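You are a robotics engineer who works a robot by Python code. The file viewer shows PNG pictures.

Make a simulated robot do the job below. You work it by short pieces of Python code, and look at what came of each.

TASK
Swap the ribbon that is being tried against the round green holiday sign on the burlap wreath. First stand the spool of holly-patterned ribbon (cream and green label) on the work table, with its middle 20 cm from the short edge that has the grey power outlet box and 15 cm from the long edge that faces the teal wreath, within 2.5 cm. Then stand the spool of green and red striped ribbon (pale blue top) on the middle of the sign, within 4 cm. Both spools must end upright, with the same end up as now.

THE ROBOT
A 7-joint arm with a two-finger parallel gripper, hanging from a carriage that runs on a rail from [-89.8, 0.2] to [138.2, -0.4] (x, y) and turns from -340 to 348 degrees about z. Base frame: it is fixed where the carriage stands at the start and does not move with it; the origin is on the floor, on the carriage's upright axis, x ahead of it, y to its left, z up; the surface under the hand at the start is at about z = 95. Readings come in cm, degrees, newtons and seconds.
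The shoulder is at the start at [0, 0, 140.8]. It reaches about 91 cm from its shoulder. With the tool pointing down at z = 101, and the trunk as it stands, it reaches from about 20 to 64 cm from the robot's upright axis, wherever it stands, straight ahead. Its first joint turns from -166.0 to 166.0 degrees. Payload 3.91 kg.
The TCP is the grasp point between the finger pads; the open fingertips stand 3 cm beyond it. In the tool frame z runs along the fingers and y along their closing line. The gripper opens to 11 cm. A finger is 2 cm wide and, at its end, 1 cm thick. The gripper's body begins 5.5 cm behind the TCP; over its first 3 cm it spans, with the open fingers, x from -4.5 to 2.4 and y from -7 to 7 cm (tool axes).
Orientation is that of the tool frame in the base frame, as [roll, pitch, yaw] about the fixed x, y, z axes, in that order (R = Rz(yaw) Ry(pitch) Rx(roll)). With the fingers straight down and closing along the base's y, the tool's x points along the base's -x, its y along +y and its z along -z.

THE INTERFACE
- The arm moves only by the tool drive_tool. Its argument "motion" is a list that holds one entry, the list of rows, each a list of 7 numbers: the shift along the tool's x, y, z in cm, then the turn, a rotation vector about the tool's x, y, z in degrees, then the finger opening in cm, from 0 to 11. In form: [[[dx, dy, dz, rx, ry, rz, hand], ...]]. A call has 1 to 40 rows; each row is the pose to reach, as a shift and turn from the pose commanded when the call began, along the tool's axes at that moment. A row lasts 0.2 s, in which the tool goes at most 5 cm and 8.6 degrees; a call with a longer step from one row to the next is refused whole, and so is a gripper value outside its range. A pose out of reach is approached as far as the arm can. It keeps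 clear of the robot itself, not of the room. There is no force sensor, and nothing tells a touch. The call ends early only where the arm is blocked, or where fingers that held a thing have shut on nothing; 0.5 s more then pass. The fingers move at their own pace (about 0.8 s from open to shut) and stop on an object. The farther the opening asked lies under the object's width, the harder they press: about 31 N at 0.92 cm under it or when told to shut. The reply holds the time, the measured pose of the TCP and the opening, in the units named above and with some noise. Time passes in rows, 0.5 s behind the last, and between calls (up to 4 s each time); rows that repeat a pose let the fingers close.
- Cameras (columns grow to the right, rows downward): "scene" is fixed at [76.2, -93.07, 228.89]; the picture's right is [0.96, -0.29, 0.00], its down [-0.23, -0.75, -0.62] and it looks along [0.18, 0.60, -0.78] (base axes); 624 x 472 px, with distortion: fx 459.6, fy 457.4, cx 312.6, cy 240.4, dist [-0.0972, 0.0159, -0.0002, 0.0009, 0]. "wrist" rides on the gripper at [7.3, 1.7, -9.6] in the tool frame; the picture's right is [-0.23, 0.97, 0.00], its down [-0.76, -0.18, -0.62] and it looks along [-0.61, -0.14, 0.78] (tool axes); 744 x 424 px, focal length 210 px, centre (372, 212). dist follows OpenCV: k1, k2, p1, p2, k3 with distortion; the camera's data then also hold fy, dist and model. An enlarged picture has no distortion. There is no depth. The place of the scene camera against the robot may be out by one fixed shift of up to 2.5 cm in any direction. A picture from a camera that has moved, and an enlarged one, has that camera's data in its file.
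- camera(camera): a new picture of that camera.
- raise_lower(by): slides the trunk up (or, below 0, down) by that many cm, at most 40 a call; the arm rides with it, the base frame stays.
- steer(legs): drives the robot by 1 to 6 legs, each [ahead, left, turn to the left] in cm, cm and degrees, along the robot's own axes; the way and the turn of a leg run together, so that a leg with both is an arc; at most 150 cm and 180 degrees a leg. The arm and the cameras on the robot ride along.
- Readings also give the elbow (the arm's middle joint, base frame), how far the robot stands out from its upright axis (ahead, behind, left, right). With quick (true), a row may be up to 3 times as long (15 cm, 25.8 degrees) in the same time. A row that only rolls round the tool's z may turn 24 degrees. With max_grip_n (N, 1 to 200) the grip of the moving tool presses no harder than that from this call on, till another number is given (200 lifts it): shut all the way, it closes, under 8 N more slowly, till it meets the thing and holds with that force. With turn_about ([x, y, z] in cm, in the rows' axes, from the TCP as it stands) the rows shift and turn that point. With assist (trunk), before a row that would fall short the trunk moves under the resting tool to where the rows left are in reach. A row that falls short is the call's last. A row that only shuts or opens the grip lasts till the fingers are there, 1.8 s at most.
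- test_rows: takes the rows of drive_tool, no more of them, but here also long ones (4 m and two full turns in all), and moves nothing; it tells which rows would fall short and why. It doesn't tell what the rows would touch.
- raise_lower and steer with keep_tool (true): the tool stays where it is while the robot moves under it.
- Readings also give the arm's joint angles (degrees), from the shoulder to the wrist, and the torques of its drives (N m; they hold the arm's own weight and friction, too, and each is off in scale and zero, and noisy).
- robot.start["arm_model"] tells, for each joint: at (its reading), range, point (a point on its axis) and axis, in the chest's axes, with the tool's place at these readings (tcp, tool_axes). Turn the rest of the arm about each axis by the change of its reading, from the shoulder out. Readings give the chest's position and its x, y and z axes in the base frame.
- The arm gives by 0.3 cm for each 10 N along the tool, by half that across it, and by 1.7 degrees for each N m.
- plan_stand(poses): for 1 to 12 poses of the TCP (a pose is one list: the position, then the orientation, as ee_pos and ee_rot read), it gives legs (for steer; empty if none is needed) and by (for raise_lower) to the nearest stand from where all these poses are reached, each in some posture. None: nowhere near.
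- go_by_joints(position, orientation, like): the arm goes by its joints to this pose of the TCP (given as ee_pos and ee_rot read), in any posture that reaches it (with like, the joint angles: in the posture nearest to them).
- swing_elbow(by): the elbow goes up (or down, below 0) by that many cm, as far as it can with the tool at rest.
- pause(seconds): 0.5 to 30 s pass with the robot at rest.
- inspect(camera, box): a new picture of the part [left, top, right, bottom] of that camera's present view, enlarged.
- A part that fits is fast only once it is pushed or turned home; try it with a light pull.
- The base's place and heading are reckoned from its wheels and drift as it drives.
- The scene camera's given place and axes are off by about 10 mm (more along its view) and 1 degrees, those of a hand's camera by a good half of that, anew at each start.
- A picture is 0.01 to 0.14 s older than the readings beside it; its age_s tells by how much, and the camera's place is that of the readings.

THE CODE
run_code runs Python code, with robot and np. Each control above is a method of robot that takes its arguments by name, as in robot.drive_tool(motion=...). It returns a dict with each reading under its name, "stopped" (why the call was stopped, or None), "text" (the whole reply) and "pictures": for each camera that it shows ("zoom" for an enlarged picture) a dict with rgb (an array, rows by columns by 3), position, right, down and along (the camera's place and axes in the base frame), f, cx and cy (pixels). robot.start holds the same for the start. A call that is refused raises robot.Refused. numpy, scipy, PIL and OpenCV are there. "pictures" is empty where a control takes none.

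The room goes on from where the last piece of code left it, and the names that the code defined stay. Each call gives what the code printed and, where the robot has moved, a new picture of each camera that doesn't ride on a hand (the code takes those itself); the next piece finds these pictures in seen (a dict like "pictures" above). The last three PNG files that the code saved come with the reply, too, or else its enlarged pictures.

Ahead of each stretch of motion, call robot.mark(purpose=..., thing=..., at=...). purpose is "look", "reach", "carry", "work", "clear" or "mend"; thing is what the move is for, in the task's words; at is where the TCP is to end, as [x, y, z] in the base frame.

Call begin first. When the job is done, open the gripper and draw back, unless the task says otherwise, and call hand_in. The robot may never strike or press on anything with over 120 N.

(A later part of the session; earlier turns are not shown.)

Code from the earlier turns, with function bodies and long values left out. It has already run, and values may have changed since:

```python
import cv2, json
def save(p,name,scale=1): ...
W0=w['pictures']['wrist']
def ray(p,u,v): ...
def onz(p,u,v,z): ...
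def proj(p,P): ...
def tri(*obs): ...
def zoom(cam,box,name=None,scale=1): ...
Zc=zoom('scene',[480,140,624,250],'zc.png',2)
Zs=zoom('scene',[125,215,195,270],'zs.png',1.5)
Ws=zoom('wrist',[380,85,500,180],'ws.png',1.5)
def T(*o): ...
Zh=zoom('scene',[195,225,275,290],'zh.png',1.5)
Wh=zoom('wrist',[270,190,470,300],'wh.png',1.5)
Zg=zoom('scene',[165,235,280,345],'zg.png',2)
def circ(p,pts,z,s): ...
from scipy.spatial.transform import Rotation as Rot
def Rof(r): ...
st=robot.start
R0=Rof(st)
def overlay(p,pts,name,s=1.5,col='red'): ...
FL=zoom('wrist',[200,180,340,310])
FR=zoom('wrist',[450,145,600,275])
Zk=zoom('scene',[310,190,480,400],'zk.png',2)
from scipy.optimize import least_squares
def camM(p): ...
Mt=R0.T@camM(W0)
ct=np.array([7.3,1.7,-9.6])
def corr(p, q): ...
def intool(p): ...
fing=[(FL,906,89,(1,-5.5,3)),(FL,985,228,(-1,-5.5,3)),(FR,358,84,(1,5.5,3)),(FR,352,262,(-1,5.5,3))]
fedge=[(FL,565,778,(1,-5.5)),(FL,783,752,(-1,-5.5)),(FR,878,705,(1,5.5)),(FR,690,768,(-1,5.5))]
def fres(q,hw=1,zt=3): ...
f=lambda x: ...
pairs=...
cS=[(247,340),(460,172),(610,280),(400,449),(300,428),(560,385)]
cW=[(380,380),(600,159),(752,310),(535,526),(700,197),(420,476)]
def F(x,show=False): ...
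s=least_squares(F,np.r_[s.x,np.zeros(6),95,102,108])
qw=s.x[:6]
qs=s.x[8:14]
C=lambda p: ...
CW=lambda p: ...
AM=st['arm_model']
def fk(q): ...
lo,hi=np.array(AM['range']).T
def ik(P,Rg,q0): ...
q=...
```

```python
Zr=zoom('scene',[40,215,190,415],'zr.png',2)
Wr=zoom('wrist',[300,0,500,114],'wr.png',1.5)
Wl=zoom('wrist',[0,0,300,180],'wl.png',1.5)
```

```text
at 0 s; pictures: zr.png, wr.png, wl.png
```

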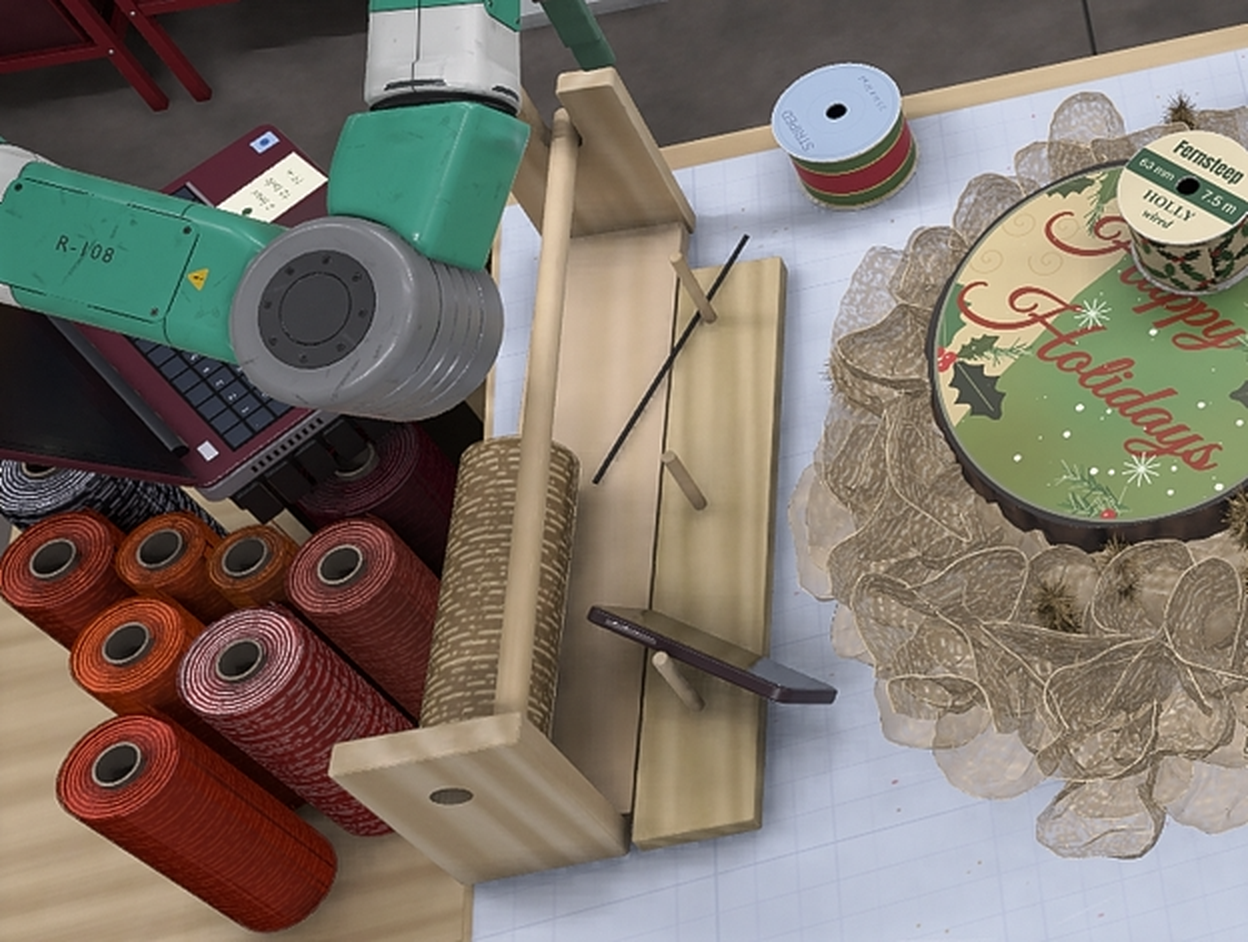

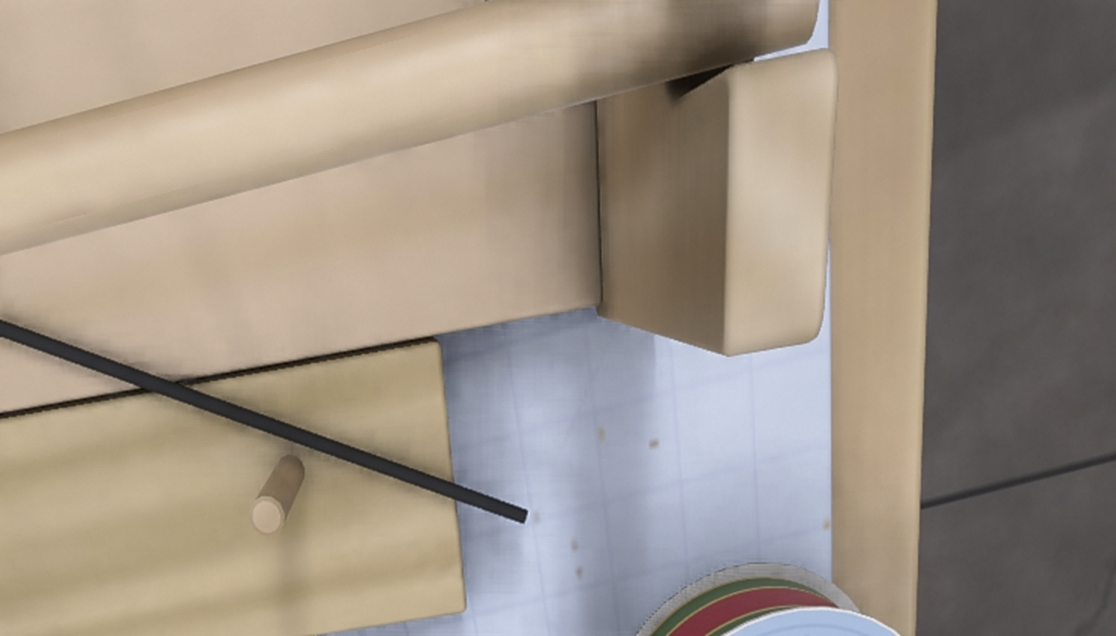

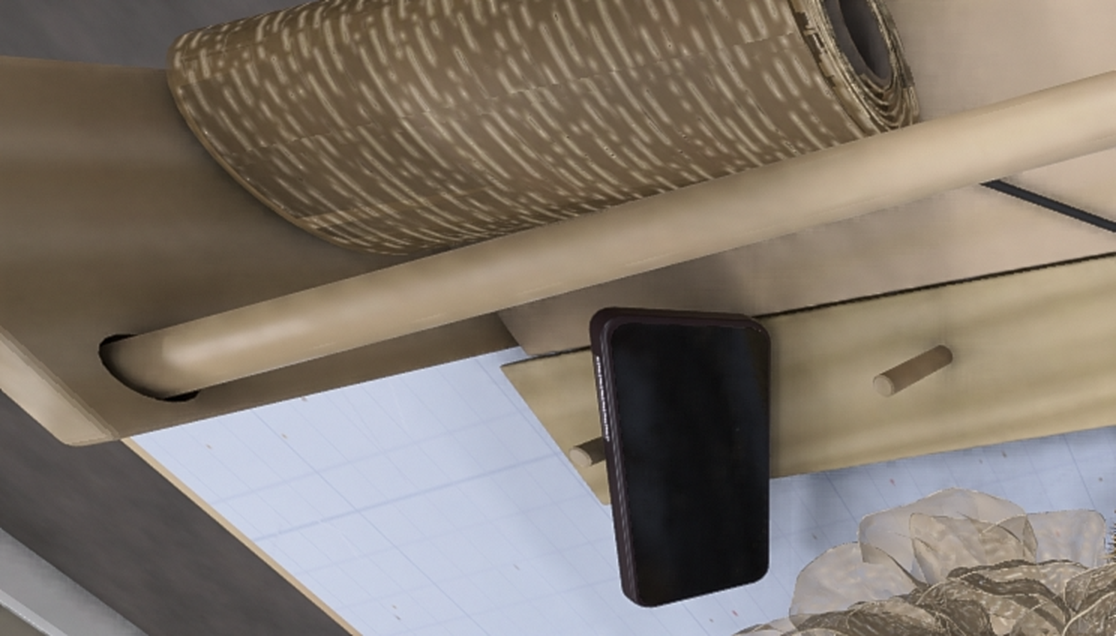

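```python
X=T((C(Zr),608,86,2),(CW(Wr),727,352,1.5)); T((C(Zr),614,68,2),(CW(Wr),820,338,1.5)); X2=T((C(Zr),525,714,2),(CW(Wl),120,438,1.5))
T((C(Zr),834,692,2),(CW(Wl),762,582,1.5))
assert max(X[2],X2[2])<124
robot.mark(purpose='reach',thing='spool of holly-patterned ribbon',at=[73.5,-4.0,112.8])
r=robot.steer(legs=[[30,-0.08,0]]); print(r['text']); last=r
W1=robot.camera(camera='wrist')['pictures']['wrist']; save(W1,'w1.png',1.5)
uv=proj(CW(W1),[73.5,-4,114.7])[0]; print(uv)
Wh1=zoom('wrist',[uv[0]-90,uv[1]-60,uv[0]+90,uv[1]+45],'wh1.png',2)
```

```text
[ 34.27  17.84 113.7 ] [0.07 0.07]
[ 34.56  19.68 113.47] [0.02 0.02]
[ 29.28 -30.74 113.86] [0.09 0.09]
[ 43.42 -26.45  98.28] [0.14 0.14]
time_s: 2.1
ee_pos: [68.65, 10.83, 132.38]
ee_rot: [180.0, 0.0, -180.0]
gripper_width: 11.01
joint angles: [37.8, 82.6, -65.3, 118.8, 95.5, -115.2, 80.6]
joint torques: [1.35, 17.64, 6.3, -0.94, -0.03, -0.02, 0.05]
elbow: [59.9, -19.2, 137.66]
trunk travel left (down, up): [-33.1, 24.9]
robot x, y, heading: [29.71, -0.01, -0.0]
stands out: [43.4, 9.9, 17.9, 26.9]
chest position: [29.79, -0.06, 140.89]
chest axes: [[1.0, 0.0001, 0.0], [-0.0001, 1.0, 0.0], [0.0, 0.0, 1.0]]
[283.15 184.05]
at 2 s; pictures: scene, w1.png, wh1.png
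```

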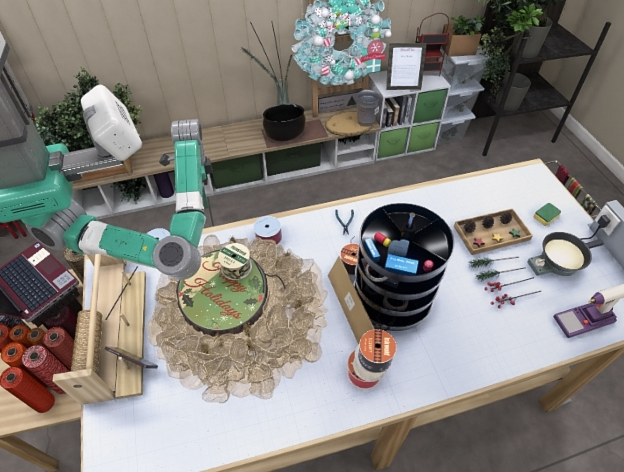

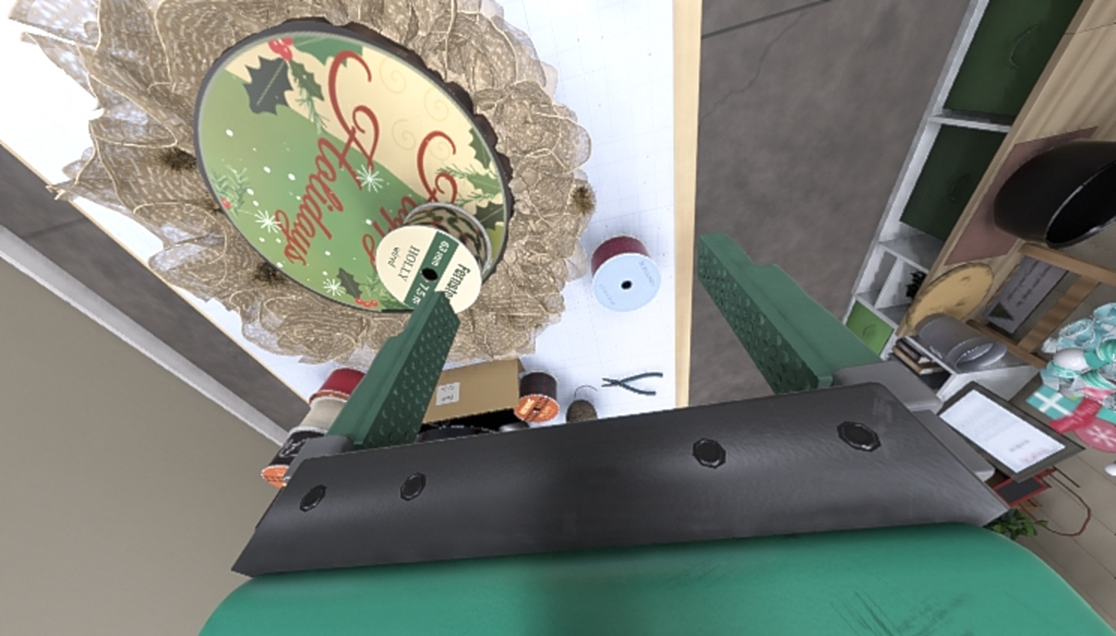

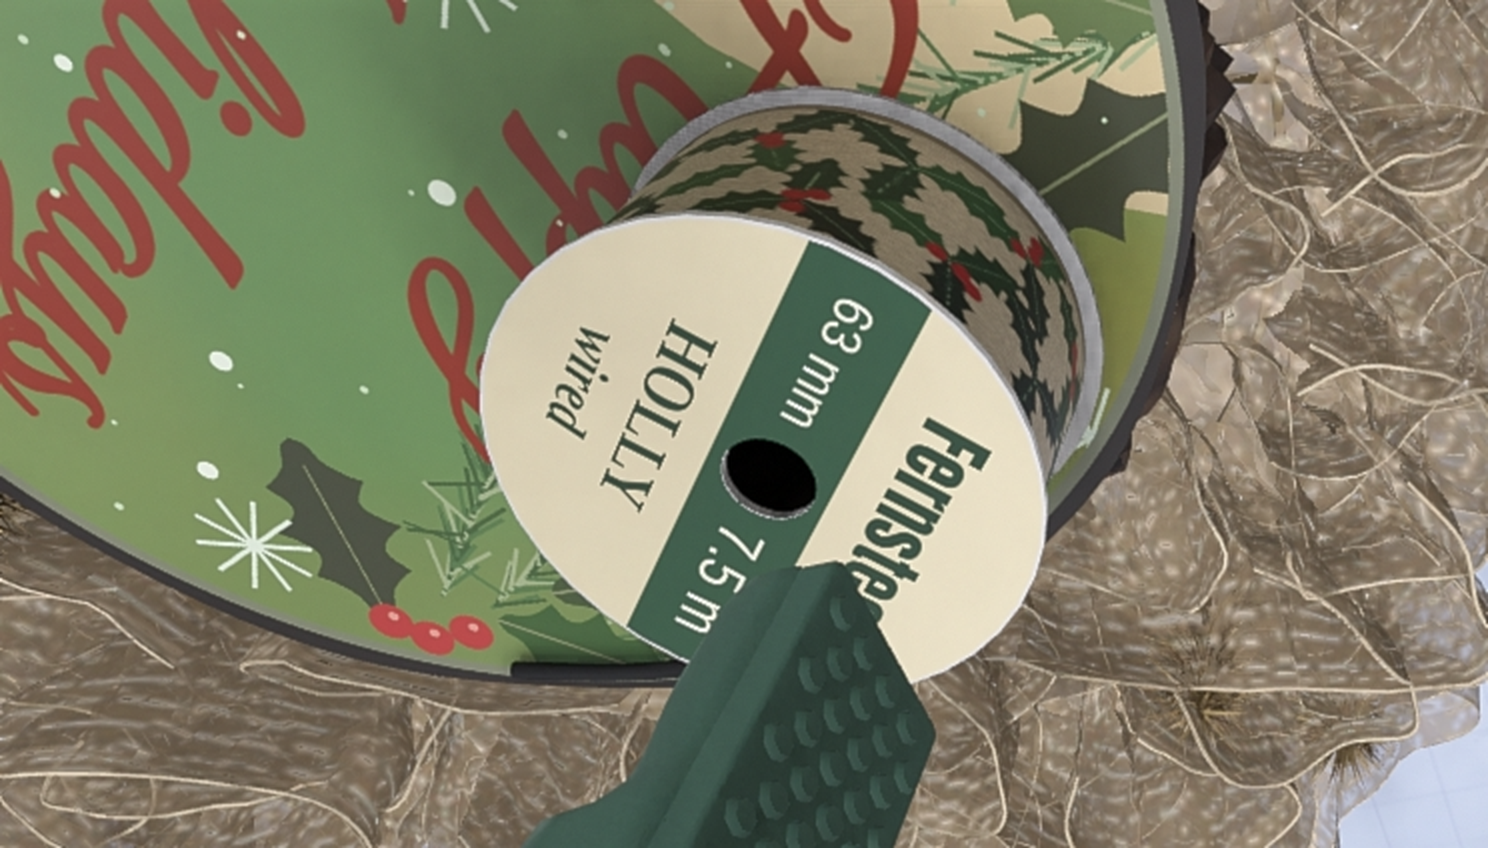

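```python
T((CW(Wh1),442,192,2),(CW(Wh),260,408,1.5)); T((CW(Wh1),254,545,2),(CW(Wh),136,515,1.5)); T((CW(W1),370,177,1.5),(CW(Wh),286,341,1.5))
T((CW(W1),626,285,1.5),(CW(Wh),877,457,1.5))
T((CW(Wh1),768,479,2),(C(Zh),459,330,1.5))
hp=[(480,390),(530,270),(690,211),(870,262),(1010,400),(1048,510),(1000,635),(630,628),(520,515)]
for z in (114.2,114.7,115.2): print(z,circ(CW(Wh1),hp,z,2))
for z in (107.5,108,108.5): print(z,circ(CW(Wh1),[(640,175),(700,112),(820,85),(950,122),(1060,222),(1103,350),(1085,425)],z,2))
Wg1=zoom('wrist',[110,0,370,220],'wg1.png',2)
```

```text
[ 69.13 -10.92 107.8 ] [0.03 0.03]
[ 75.64 -20.24 107.66] [0.03 0.03]
[ 65.08  -8.01 107.94] [0.04 0.04]
[ 87.71  16.11 101.59] [0.06 0.06]
[ 73.58  -3.72 114.39] [0.07 0.07]
114.2 (array([73.71, -3.76]), np.float64(9.92), array([ 0.02,  0.04,  0.04, -0.03, -0.09,  0.03,  0.06, -0.03, -0.04]))
114.7 (array([73.48, -3.46]), np.float64(9.73), array([ 0.02,  0.04,  0.04, -0.03, -0.08,  0.03,  0.06, -0.03, -0.04]))
115.2 (array([73.25, -3.16]), np.float64(9.55), array([ 0.02,  0.03,  0.04, -0.03, -0.08,  0.03,  0.06, -0.03, -0.04]))
107.5 (array([73.8 , -3.97]), np.float64(10.02), array([-0.  ,  0.01, -0.01, -0.  , -0.  ,  0.02, -0.02]))
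108 (array([73.61, -3.73]), np.float64(9.87), array([-0.  ,  0.01, -0.01, -0.  , -0.  ,  0.02, -0.01]))
108.5 (array([73.43, -3.49]), np.float64(9.72), array([-0.  ,  0.01, -0.01, -0.  , -0.  ,  0.02, -0.01]))
at 2 s; pictures: wg1.png
```

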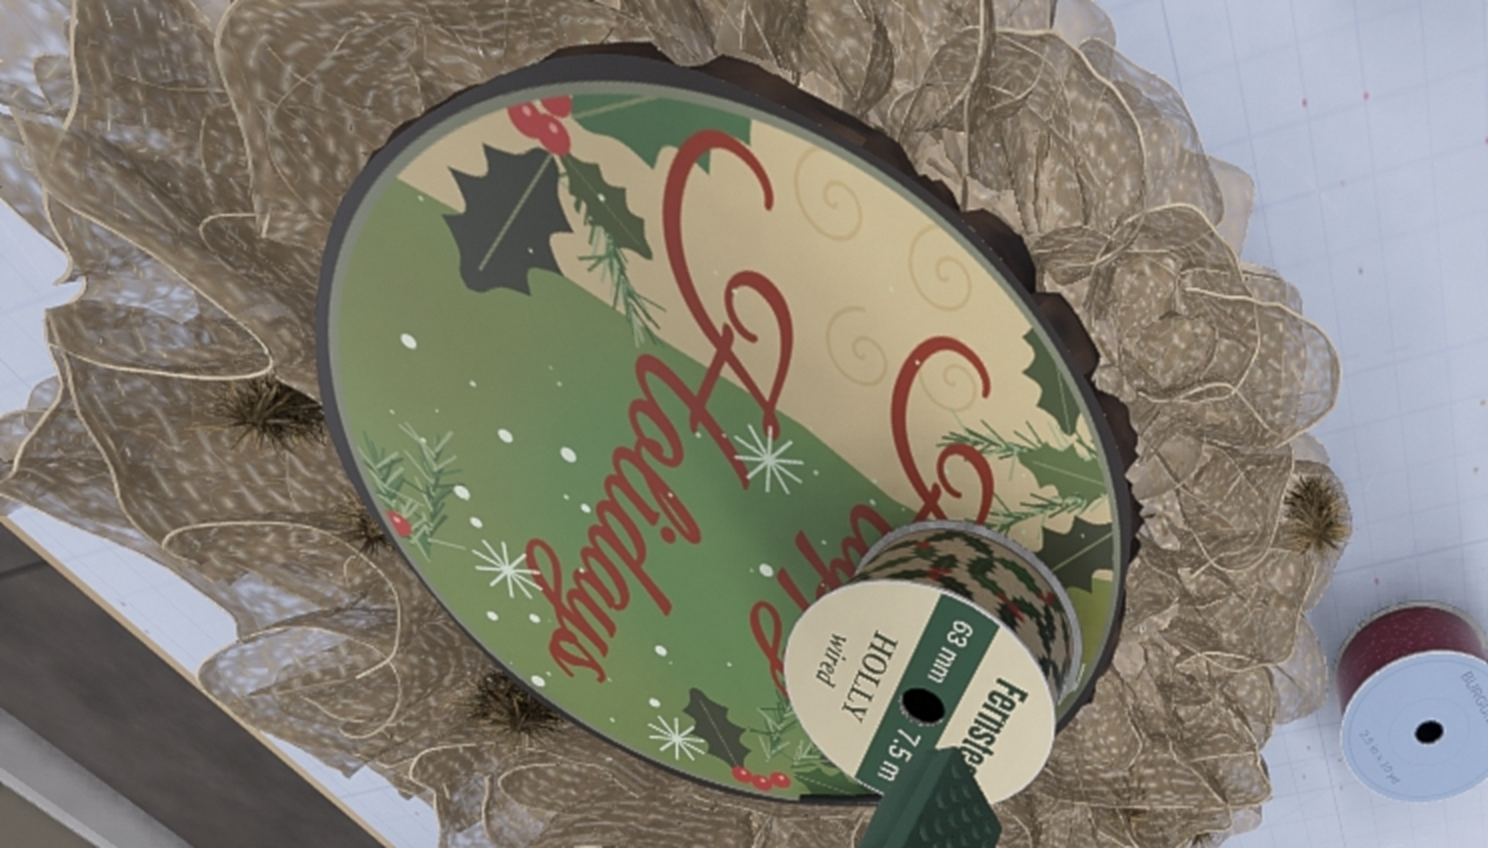

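```python
gp=[(316,340),(350,195),(460,95),(620,54),(800,100),(960,210),(1085,370),(1130,540),(1095,690),(820,803),(660,770),(500,670),(370,515)]
P=np.array([onz(CW(Wg1),u/2,v/2,107.8)[:2] for u,v in gp]); el=cv2.fitEllipse(P.astype(np.float32)); print('sign',el)
Rd=np.diag([-1.,1,-1])
def Rz(a): return Rot.from_euler('z',a,degrees=True).as_matrix()
def mkrows(p0,R0_,ctrl,R1=None,hand=11,n=None,hand0=None,speed=3.0):
    # Bezier path p0->ctrl..., eased
    from math import comb
    pts=np.array([p0]+list(ctrl),float);k=len(pts)-1
    t=np.linspace(0,1,400);B=sum(comb(k,i)*(t**i*(1-t)**(k-i))[:,None]*pts[i] for i in range(k+1))
    L=np.r_[0,np.cumsum(np.linalg.norm(np.diff(B,axis=0),axis=1))]
    rv=np.zeros(3) if R1 is None else Rot.from_matrix(R0_.T@R1).as_rotvec(degrees=True)
    if n is None: n=int(max(3,np.ceil(1.5*L[-1]/speed),np.ceil(1.5*np.linalg.norm(rv)/7)))
    rows=[]
    for i in range(1,n+1):
        u=i/n;s=u*u*(3-2*u)
        p=np.array([np.interp(s*L[-1],L,B[:,j]) for j in range(3)])
        h=hand if hand0 is None else hand0+(hand-hand0)*s
        rows.append([float(x) for x in np.r_[R0_.T@(p-pts[0]),rv*s,h]])
    return rows
def show(r): print({k:r.get(k) for k in('stopped','time_s','ee_pos','ee_rot','gripper_width','joint angles','joint torques','elbow','robot x, y, heading','chest position')})
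rows=mkrows([68.68,10.88,132.3],Rd,[[73.7,-3.8,128],[73.7,-3.8,119.8]])
t=robot.test_rows(motion=[rows]); print(t['text'])
assert 'every row' in t['text']
last=robot.drive_tool(motion=[rows]); show(last)
W2=robot.camera(camera='wrist')['pictures']['wrist']; save(W2,'w2.png',1.5)
Wh2=zoom('wrist',[250,70,510,230],'wh2.png',2)
```

```text
sign ((67.60458374023438, -10.3783540725708), (28.119901657104492, 31.08607292175293), 1.8479381799697876)
every row is in reach
{'stopped': None, 'time_s': 4.8, 'ee_pos': [73.65, -3.88, 119.85], 'ee_rot': [180.0, 0.0, -180.0], 'gripper_width': 11.01, 'joint angles': [61.0, 87.1, -89.0, 114.7, 87.8, -92.1, 53.7], 'joint torques': [1.65, 17.48, 6.94, -0.52, -0.05, 0.0, 0.03], 'elbow': [50.42, -29.18, 139.12], 'robot x, y, heading': [29.76, -0.01, -0.0], 'chest position': [29.8, -0.11, 140.87]}
at 5 s; pictures: scene, w2.png, wh2.png
```

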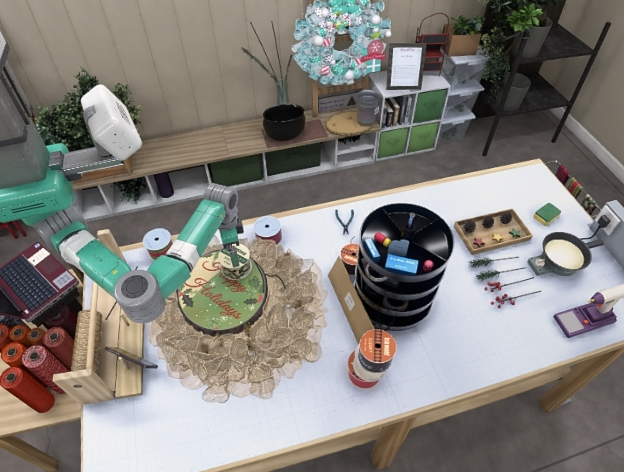

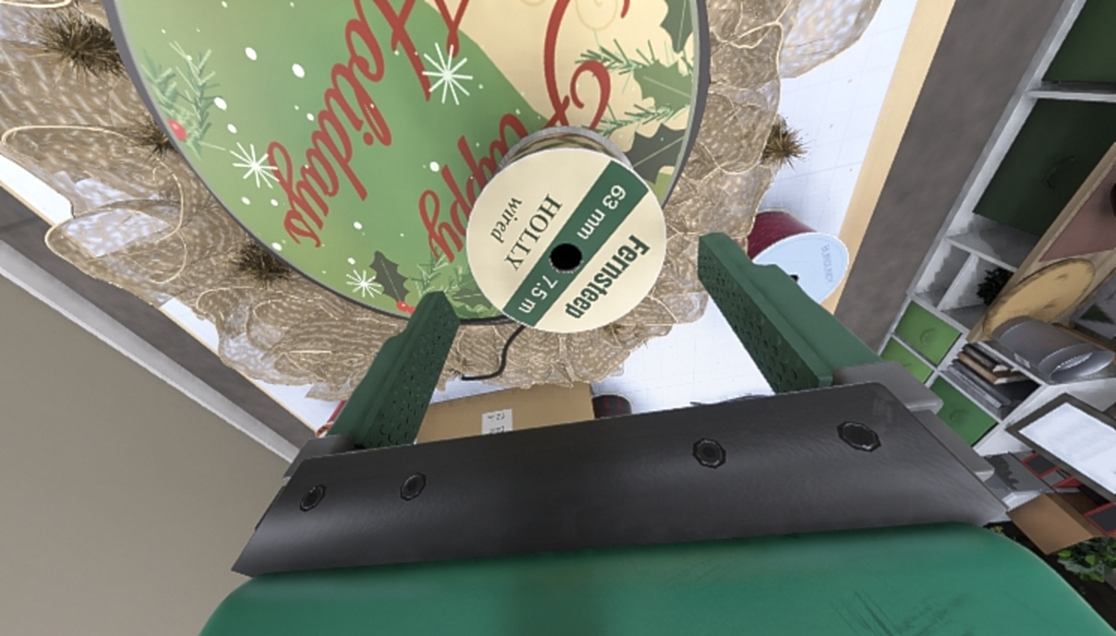

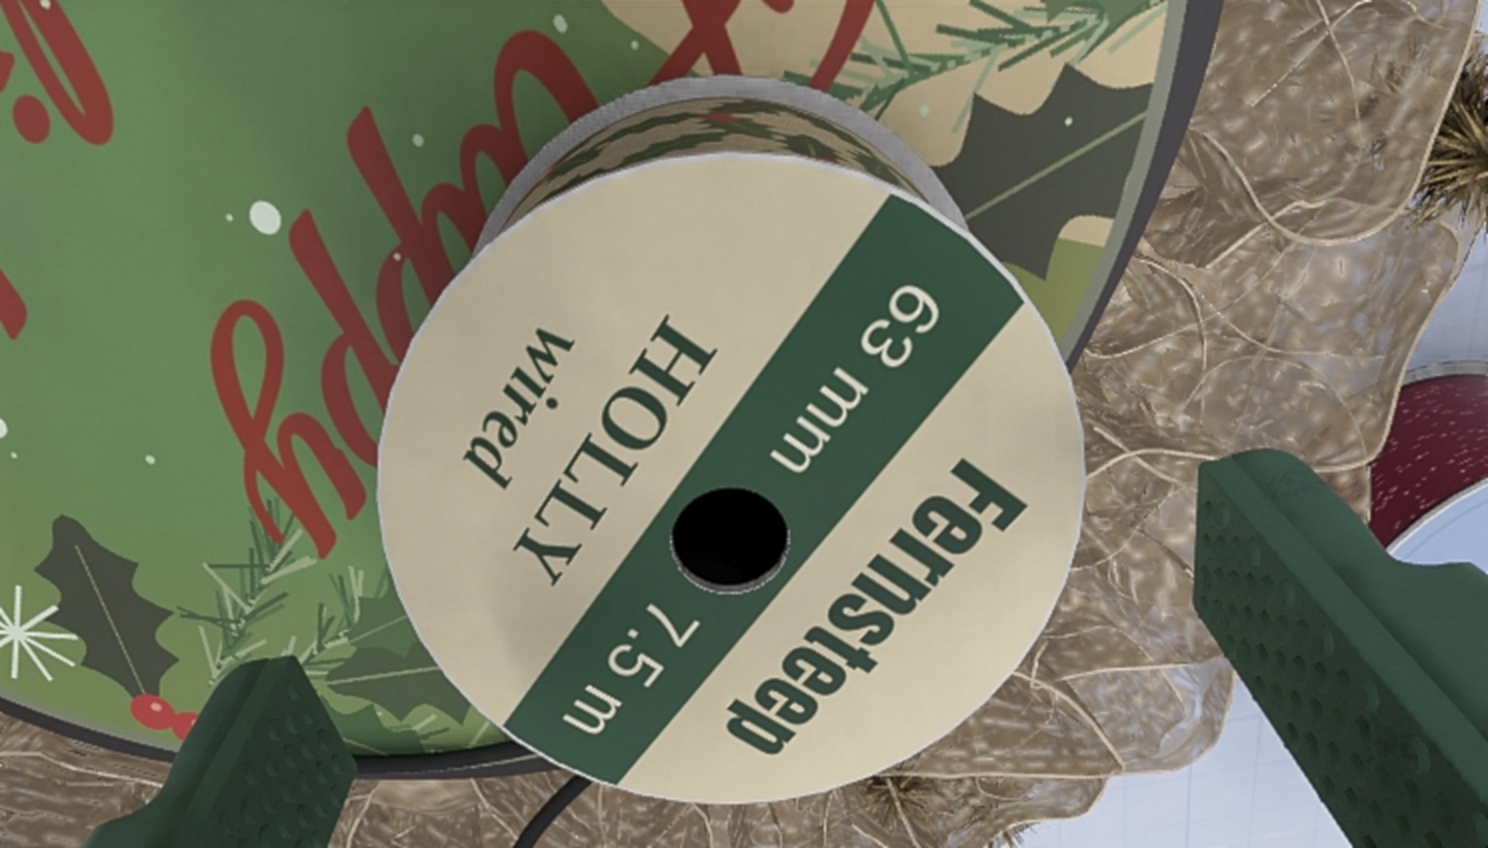

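```python
T((CW(Wh2),731,541,2),(CW(Wh1),768,479,2)); T((CW(Wh2),265,217,2),(CW(Wh1),442,192,2)); T((CW(Wh2),1069,121,2),(CW(Wh1),1104,120,2)); T((CW(Wh2),17,633,2),(CW(Wh1),254,545,2))
hp2=[(378,490),(420,320),(560,195),(735,152),(892,194),(1026,302),(1086,470),(1030,655),(900,765),(730,804),(616,784),(503,726),(410,615)]
for z in (114.1,114.4,114.7): print(z,circ(CW(Wh2),hp2,z,2))
for z in (5.1,5.4,5.7): print('tool',z,circ(CW(intool(Wh2)),hp2,z,2))
print(Wh2['position'],W2['position'])
```

```text
[ 73.75  -3.81 114.24] [0.03 0.03]
[ 69.19 -11.04 107.58] [0.01 0.01]
[ 70.83   2.62 107.82] [0.03 0.03]
[ 75.72 -20.37 107.59] [0.04 0.04]
114.1 (array([73.86, -3.83]), np.float64(10.02), array([ 0.02,  0.07,  0.02,  0.01, -0.07, -0.05,  0.01,  0.06,  0.05,
        0.01, -0.07, -0.05, -0.  ]))
114.4 (array([73.7, -3.8]), np.float64(9.81), array([ 0.02,  0.07,  0.02,  0.01, -0.07, -0.05,  0.01,  0.05,  0.05,
        0.01, -0.06, -0.04, -0.  ]))
114.7 (array([73.55, -3.77]), np.float64(9.61), array([ 0.02,  0.07,  0.02,  0.01, -0.07, -0.05,  0.01,  0.05,  0.05,
        0.01, -0.06, -0.04, -0.  ]))
tool 5.1 (array([ 0.15, -0.  ]), np.float64(9.6), array([ 0.02,  0.06,  0.02,  0.02, -0.07, -0.05,  0.  ,  0.05,  0.05,
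        0.01, -0.06, -0.04, -0.01]))
tool 5.4 (array([ 0.  , -0.03]), np.float64(9.8), array([ 0.02,  0.06,  0.02,  0.02, -0.07, -0.05,  0.  ,  0.05,  0.05,
        0.01, -0.06, -0.04, -0.01]))
tool 5.7 (array([-0.15, -0.06]), np.float64(10.01), array([ 0.02,  0.07,  0.02,  0.02, -0.07, -0.05,  0.  ,  0.05,  0.05,
        0.01, -0.06, -0.04, -0.01]))
[ 66.41  -2.1  129.43] [ 66.41  -2.1  129.43]
at 5 s; pictures: none, as the robot has not moved
```

```python
rows=mkrows([0,0,0],Rd,[[0.1,0,-7.1]],n=6)
rows.append(rows[-1][:6]+[0.0])
last=robot.drive_tool(motion=[rows],max_grip_n=15); show(last); g1=last
W3=robot.camera(camera='wrist')['pictures']['wrist']; save(W3,'w3.png',1.5)
Z3=zoom('scene',[195,215,285,295],'z3.png',1.5)
```

```text
{'stopped': None, 'time_s': 7.3, 'ee_pos': [73.8, -3.67, 112.64], 'ee_rot': [180.0, 0.0, -180.0], 'gripper_width': 9.89, 'joint angles': [60.9, 81.8, -96.5, 113.1, 80.0, -87.4, 53.0], 'joint torques': [1.14, 17.81, 6.98, 0.05, 0.13, -0.09, 0.03], 'elbow': [50.08, -29.01, 135.44], 'robot x, y, heading': [29.76, 0.0, -0.0], 'chest position': [29.79, -0.11, 140.88]}
at 7 s; pictures: scene, w3.png, z3.png
```

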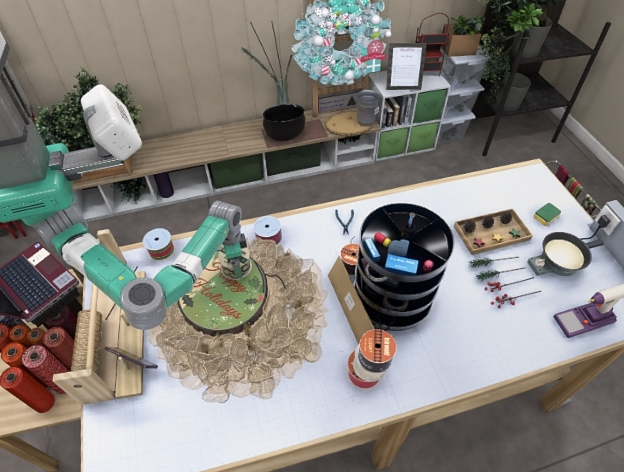

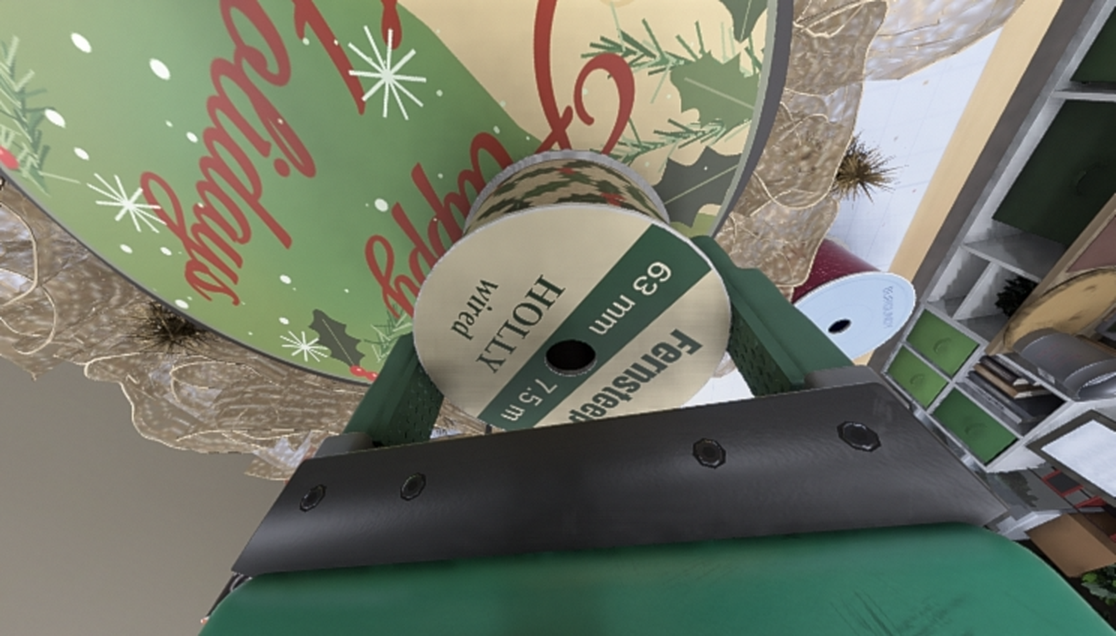

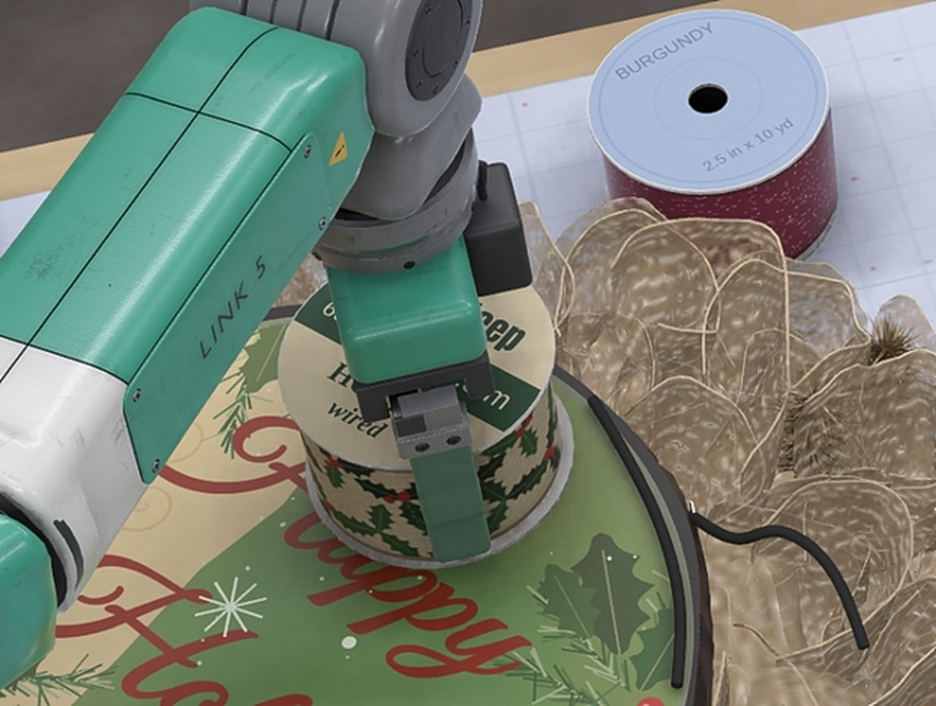

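```python
robot.mark(purpose='carry',thing='spool of holly-patterned ribbon',at=[194.0,12.3,100.0])
last=robot.raise_lower(by=20); show(last)
W4=robot.camera(camera='wrist')['pictures']['wrist']; save(W4,'w4.png',1.5)
assert last['gripper_width']>9.3
p=np.array(last['ee_pos'])
rows=mkrows(p,Rd,[[86.0,12.6,p[2]]])
t=robot.test_rows(motion=[[r_[:6]+[0] for r_ in rows]]); print(t['text'])
```

```text
{'stopped': None, 'time_s': 10.2, 'ee_pos': [73.69, -3.88, 132.49], 'ee_rot': [180.0, -0.1, -180.0], 'gripper_width': 9.89, 'joint angles': [60.8, 82.4, -96.6, 113.2, 80.4, -87.0, 53.0], 'joint torques': [1.31, 18.5, 7.38, 0.18, 0.2, -0.15, 0.05], 'elbow': [50.21, -29.21, 155.22], 'robot x, y, heading': [29.76, 0.0, -0.0], 'chest position': [29.8, -0.06, 160.56]}
every row is in reach
at 10 s; pictures: scene, w4.png
```

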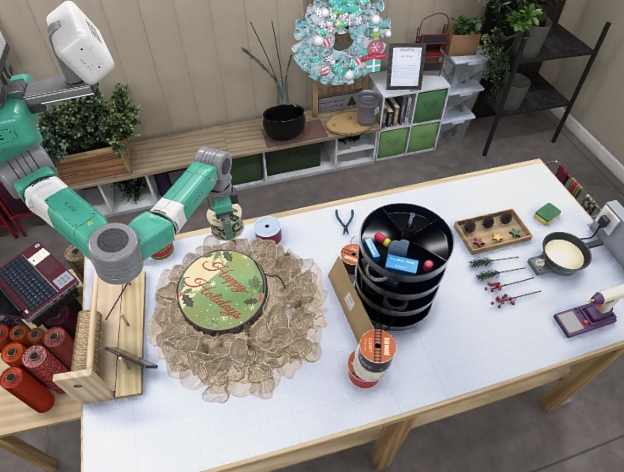

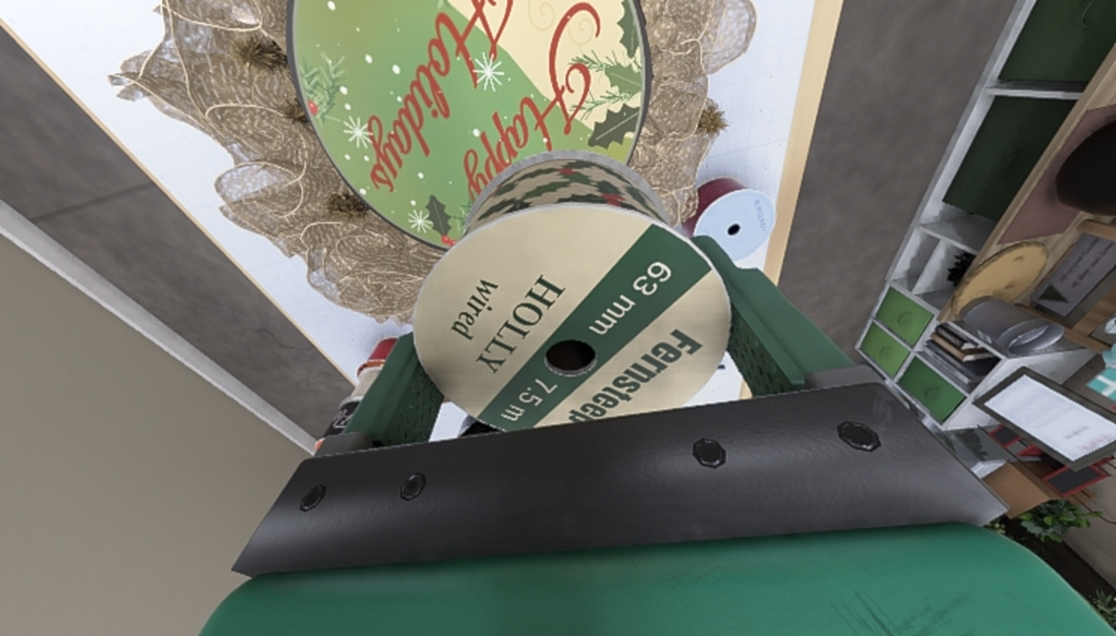

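```python
last=robot.drive_tool(motion=[[r_[:6]+[0] for r_ in rows]]); show(last)
assert last['gripper_width']>9.3 and last['elbow'][2]>147
last=robot.steer(legs=[[108.0,-0.3,0]]); show(last)
W5=robot.camera(camera='wrist')['pictures']['wrist']; save(W5,'w5.png',2)
```

```text
{'stopped': None, 'time_s': 12.9, 'ee_pos': [86.07, 12.7, 132.67], 'ee_rot': [180.0, 0.0, -180.0], 'gripper_width': 9.89, 'joint angles': [27.3, 81.5, -91.7, 80.6, 81.9, -87.0, 53.7], 'joint torques': [1.07, 22.48, 7.02, -0.1, -0.04, 0.01, 0.07], 'elbow': [62.79, -12.89, 155.65], 'robot x, y, heading': [29.76, 0.0, -0.0], 'chest position': [29.9, -0.08, 160.87]}
{'stopped': None, 'time_s': 42.0, 'ee_pos': [194.0, 12.92, 132.79], 'ee_rot': [180.0, 0.0, -179.5], 'gripper_width': 9.89, 'joint angles': [27.3, 81.5, -91.7, 80.6, 81.9, -87.0, 53.7], 'joint torques': [1.15, 23.24, 7.15, -0.12, 0.08, -0.08, 0.02], 'elbow': [170.75, -12.74, 155.6], 'robot x, y, heading': [137.9, -0.31, 0.6], 'chest position': [137.81, -0.39, 160.95]}
at 42 s; pictures: scene, w5.png
```

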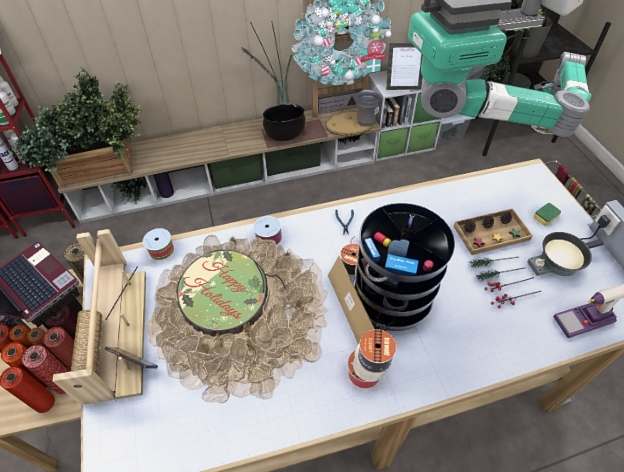

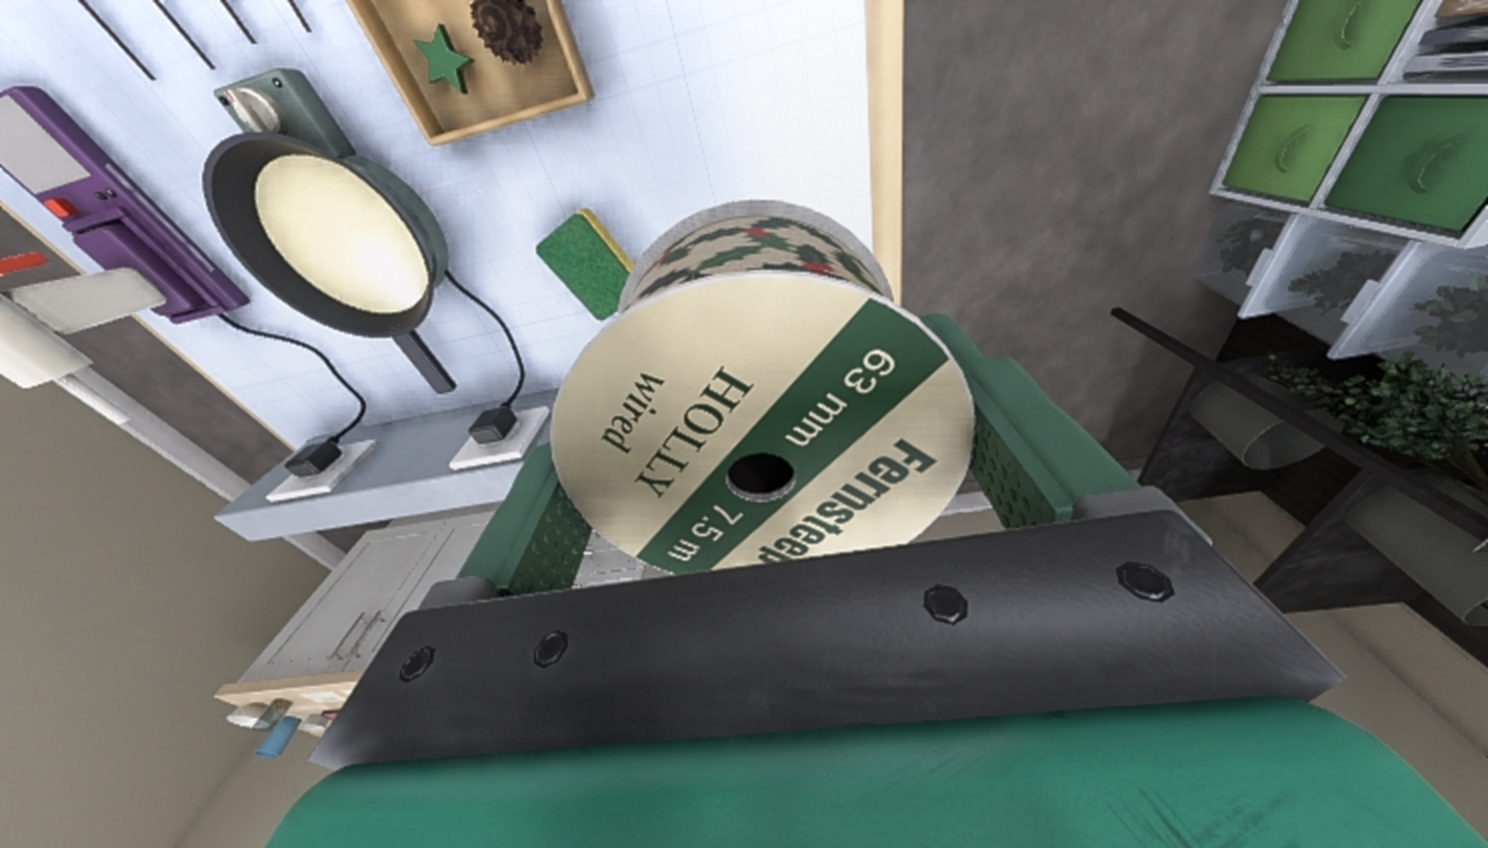

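```python
print(last['text'])
Wa=zoom('wrist',[160,0,470,180],'wa.png',2)
Wb=zoom('wrist',[30,0,320,240],'wb.png',2)
Za=zoom('scene',[465,185,624,310],'za.png',2)
```

```text
time_s: 42.0
ee_pos: [194.0, 12.92, 132.79]
ee_rot: [180.0, 0.0, -179.5]
gripper_width: 9.89
joint angles: [27.3, 81.5, -91.7, 80.6, 81.9, -87.0, 53.7]
joint torques: [1.15, 23.24, 7.15, -0.12, 0.08, -0.08, 0.02]
elbow: [170.75, -12.74, 155.6]
trunk travel left (down, up): [-53.1, 4.9]
robot x, y, heading: [137.9, -0.31, 0.6]
stands out: [61.7, 9.5, 19.2, 20.0]
chest position: [137.81, -0.39, 160.95]
chest axes: [[0.9999, 0.0112, 0.0], [-0.0112, 0.9999, 0.0], [0.0, 0.0, 1.0]]
at 42 s; pictures: wa.png, wb.png, za.png
```

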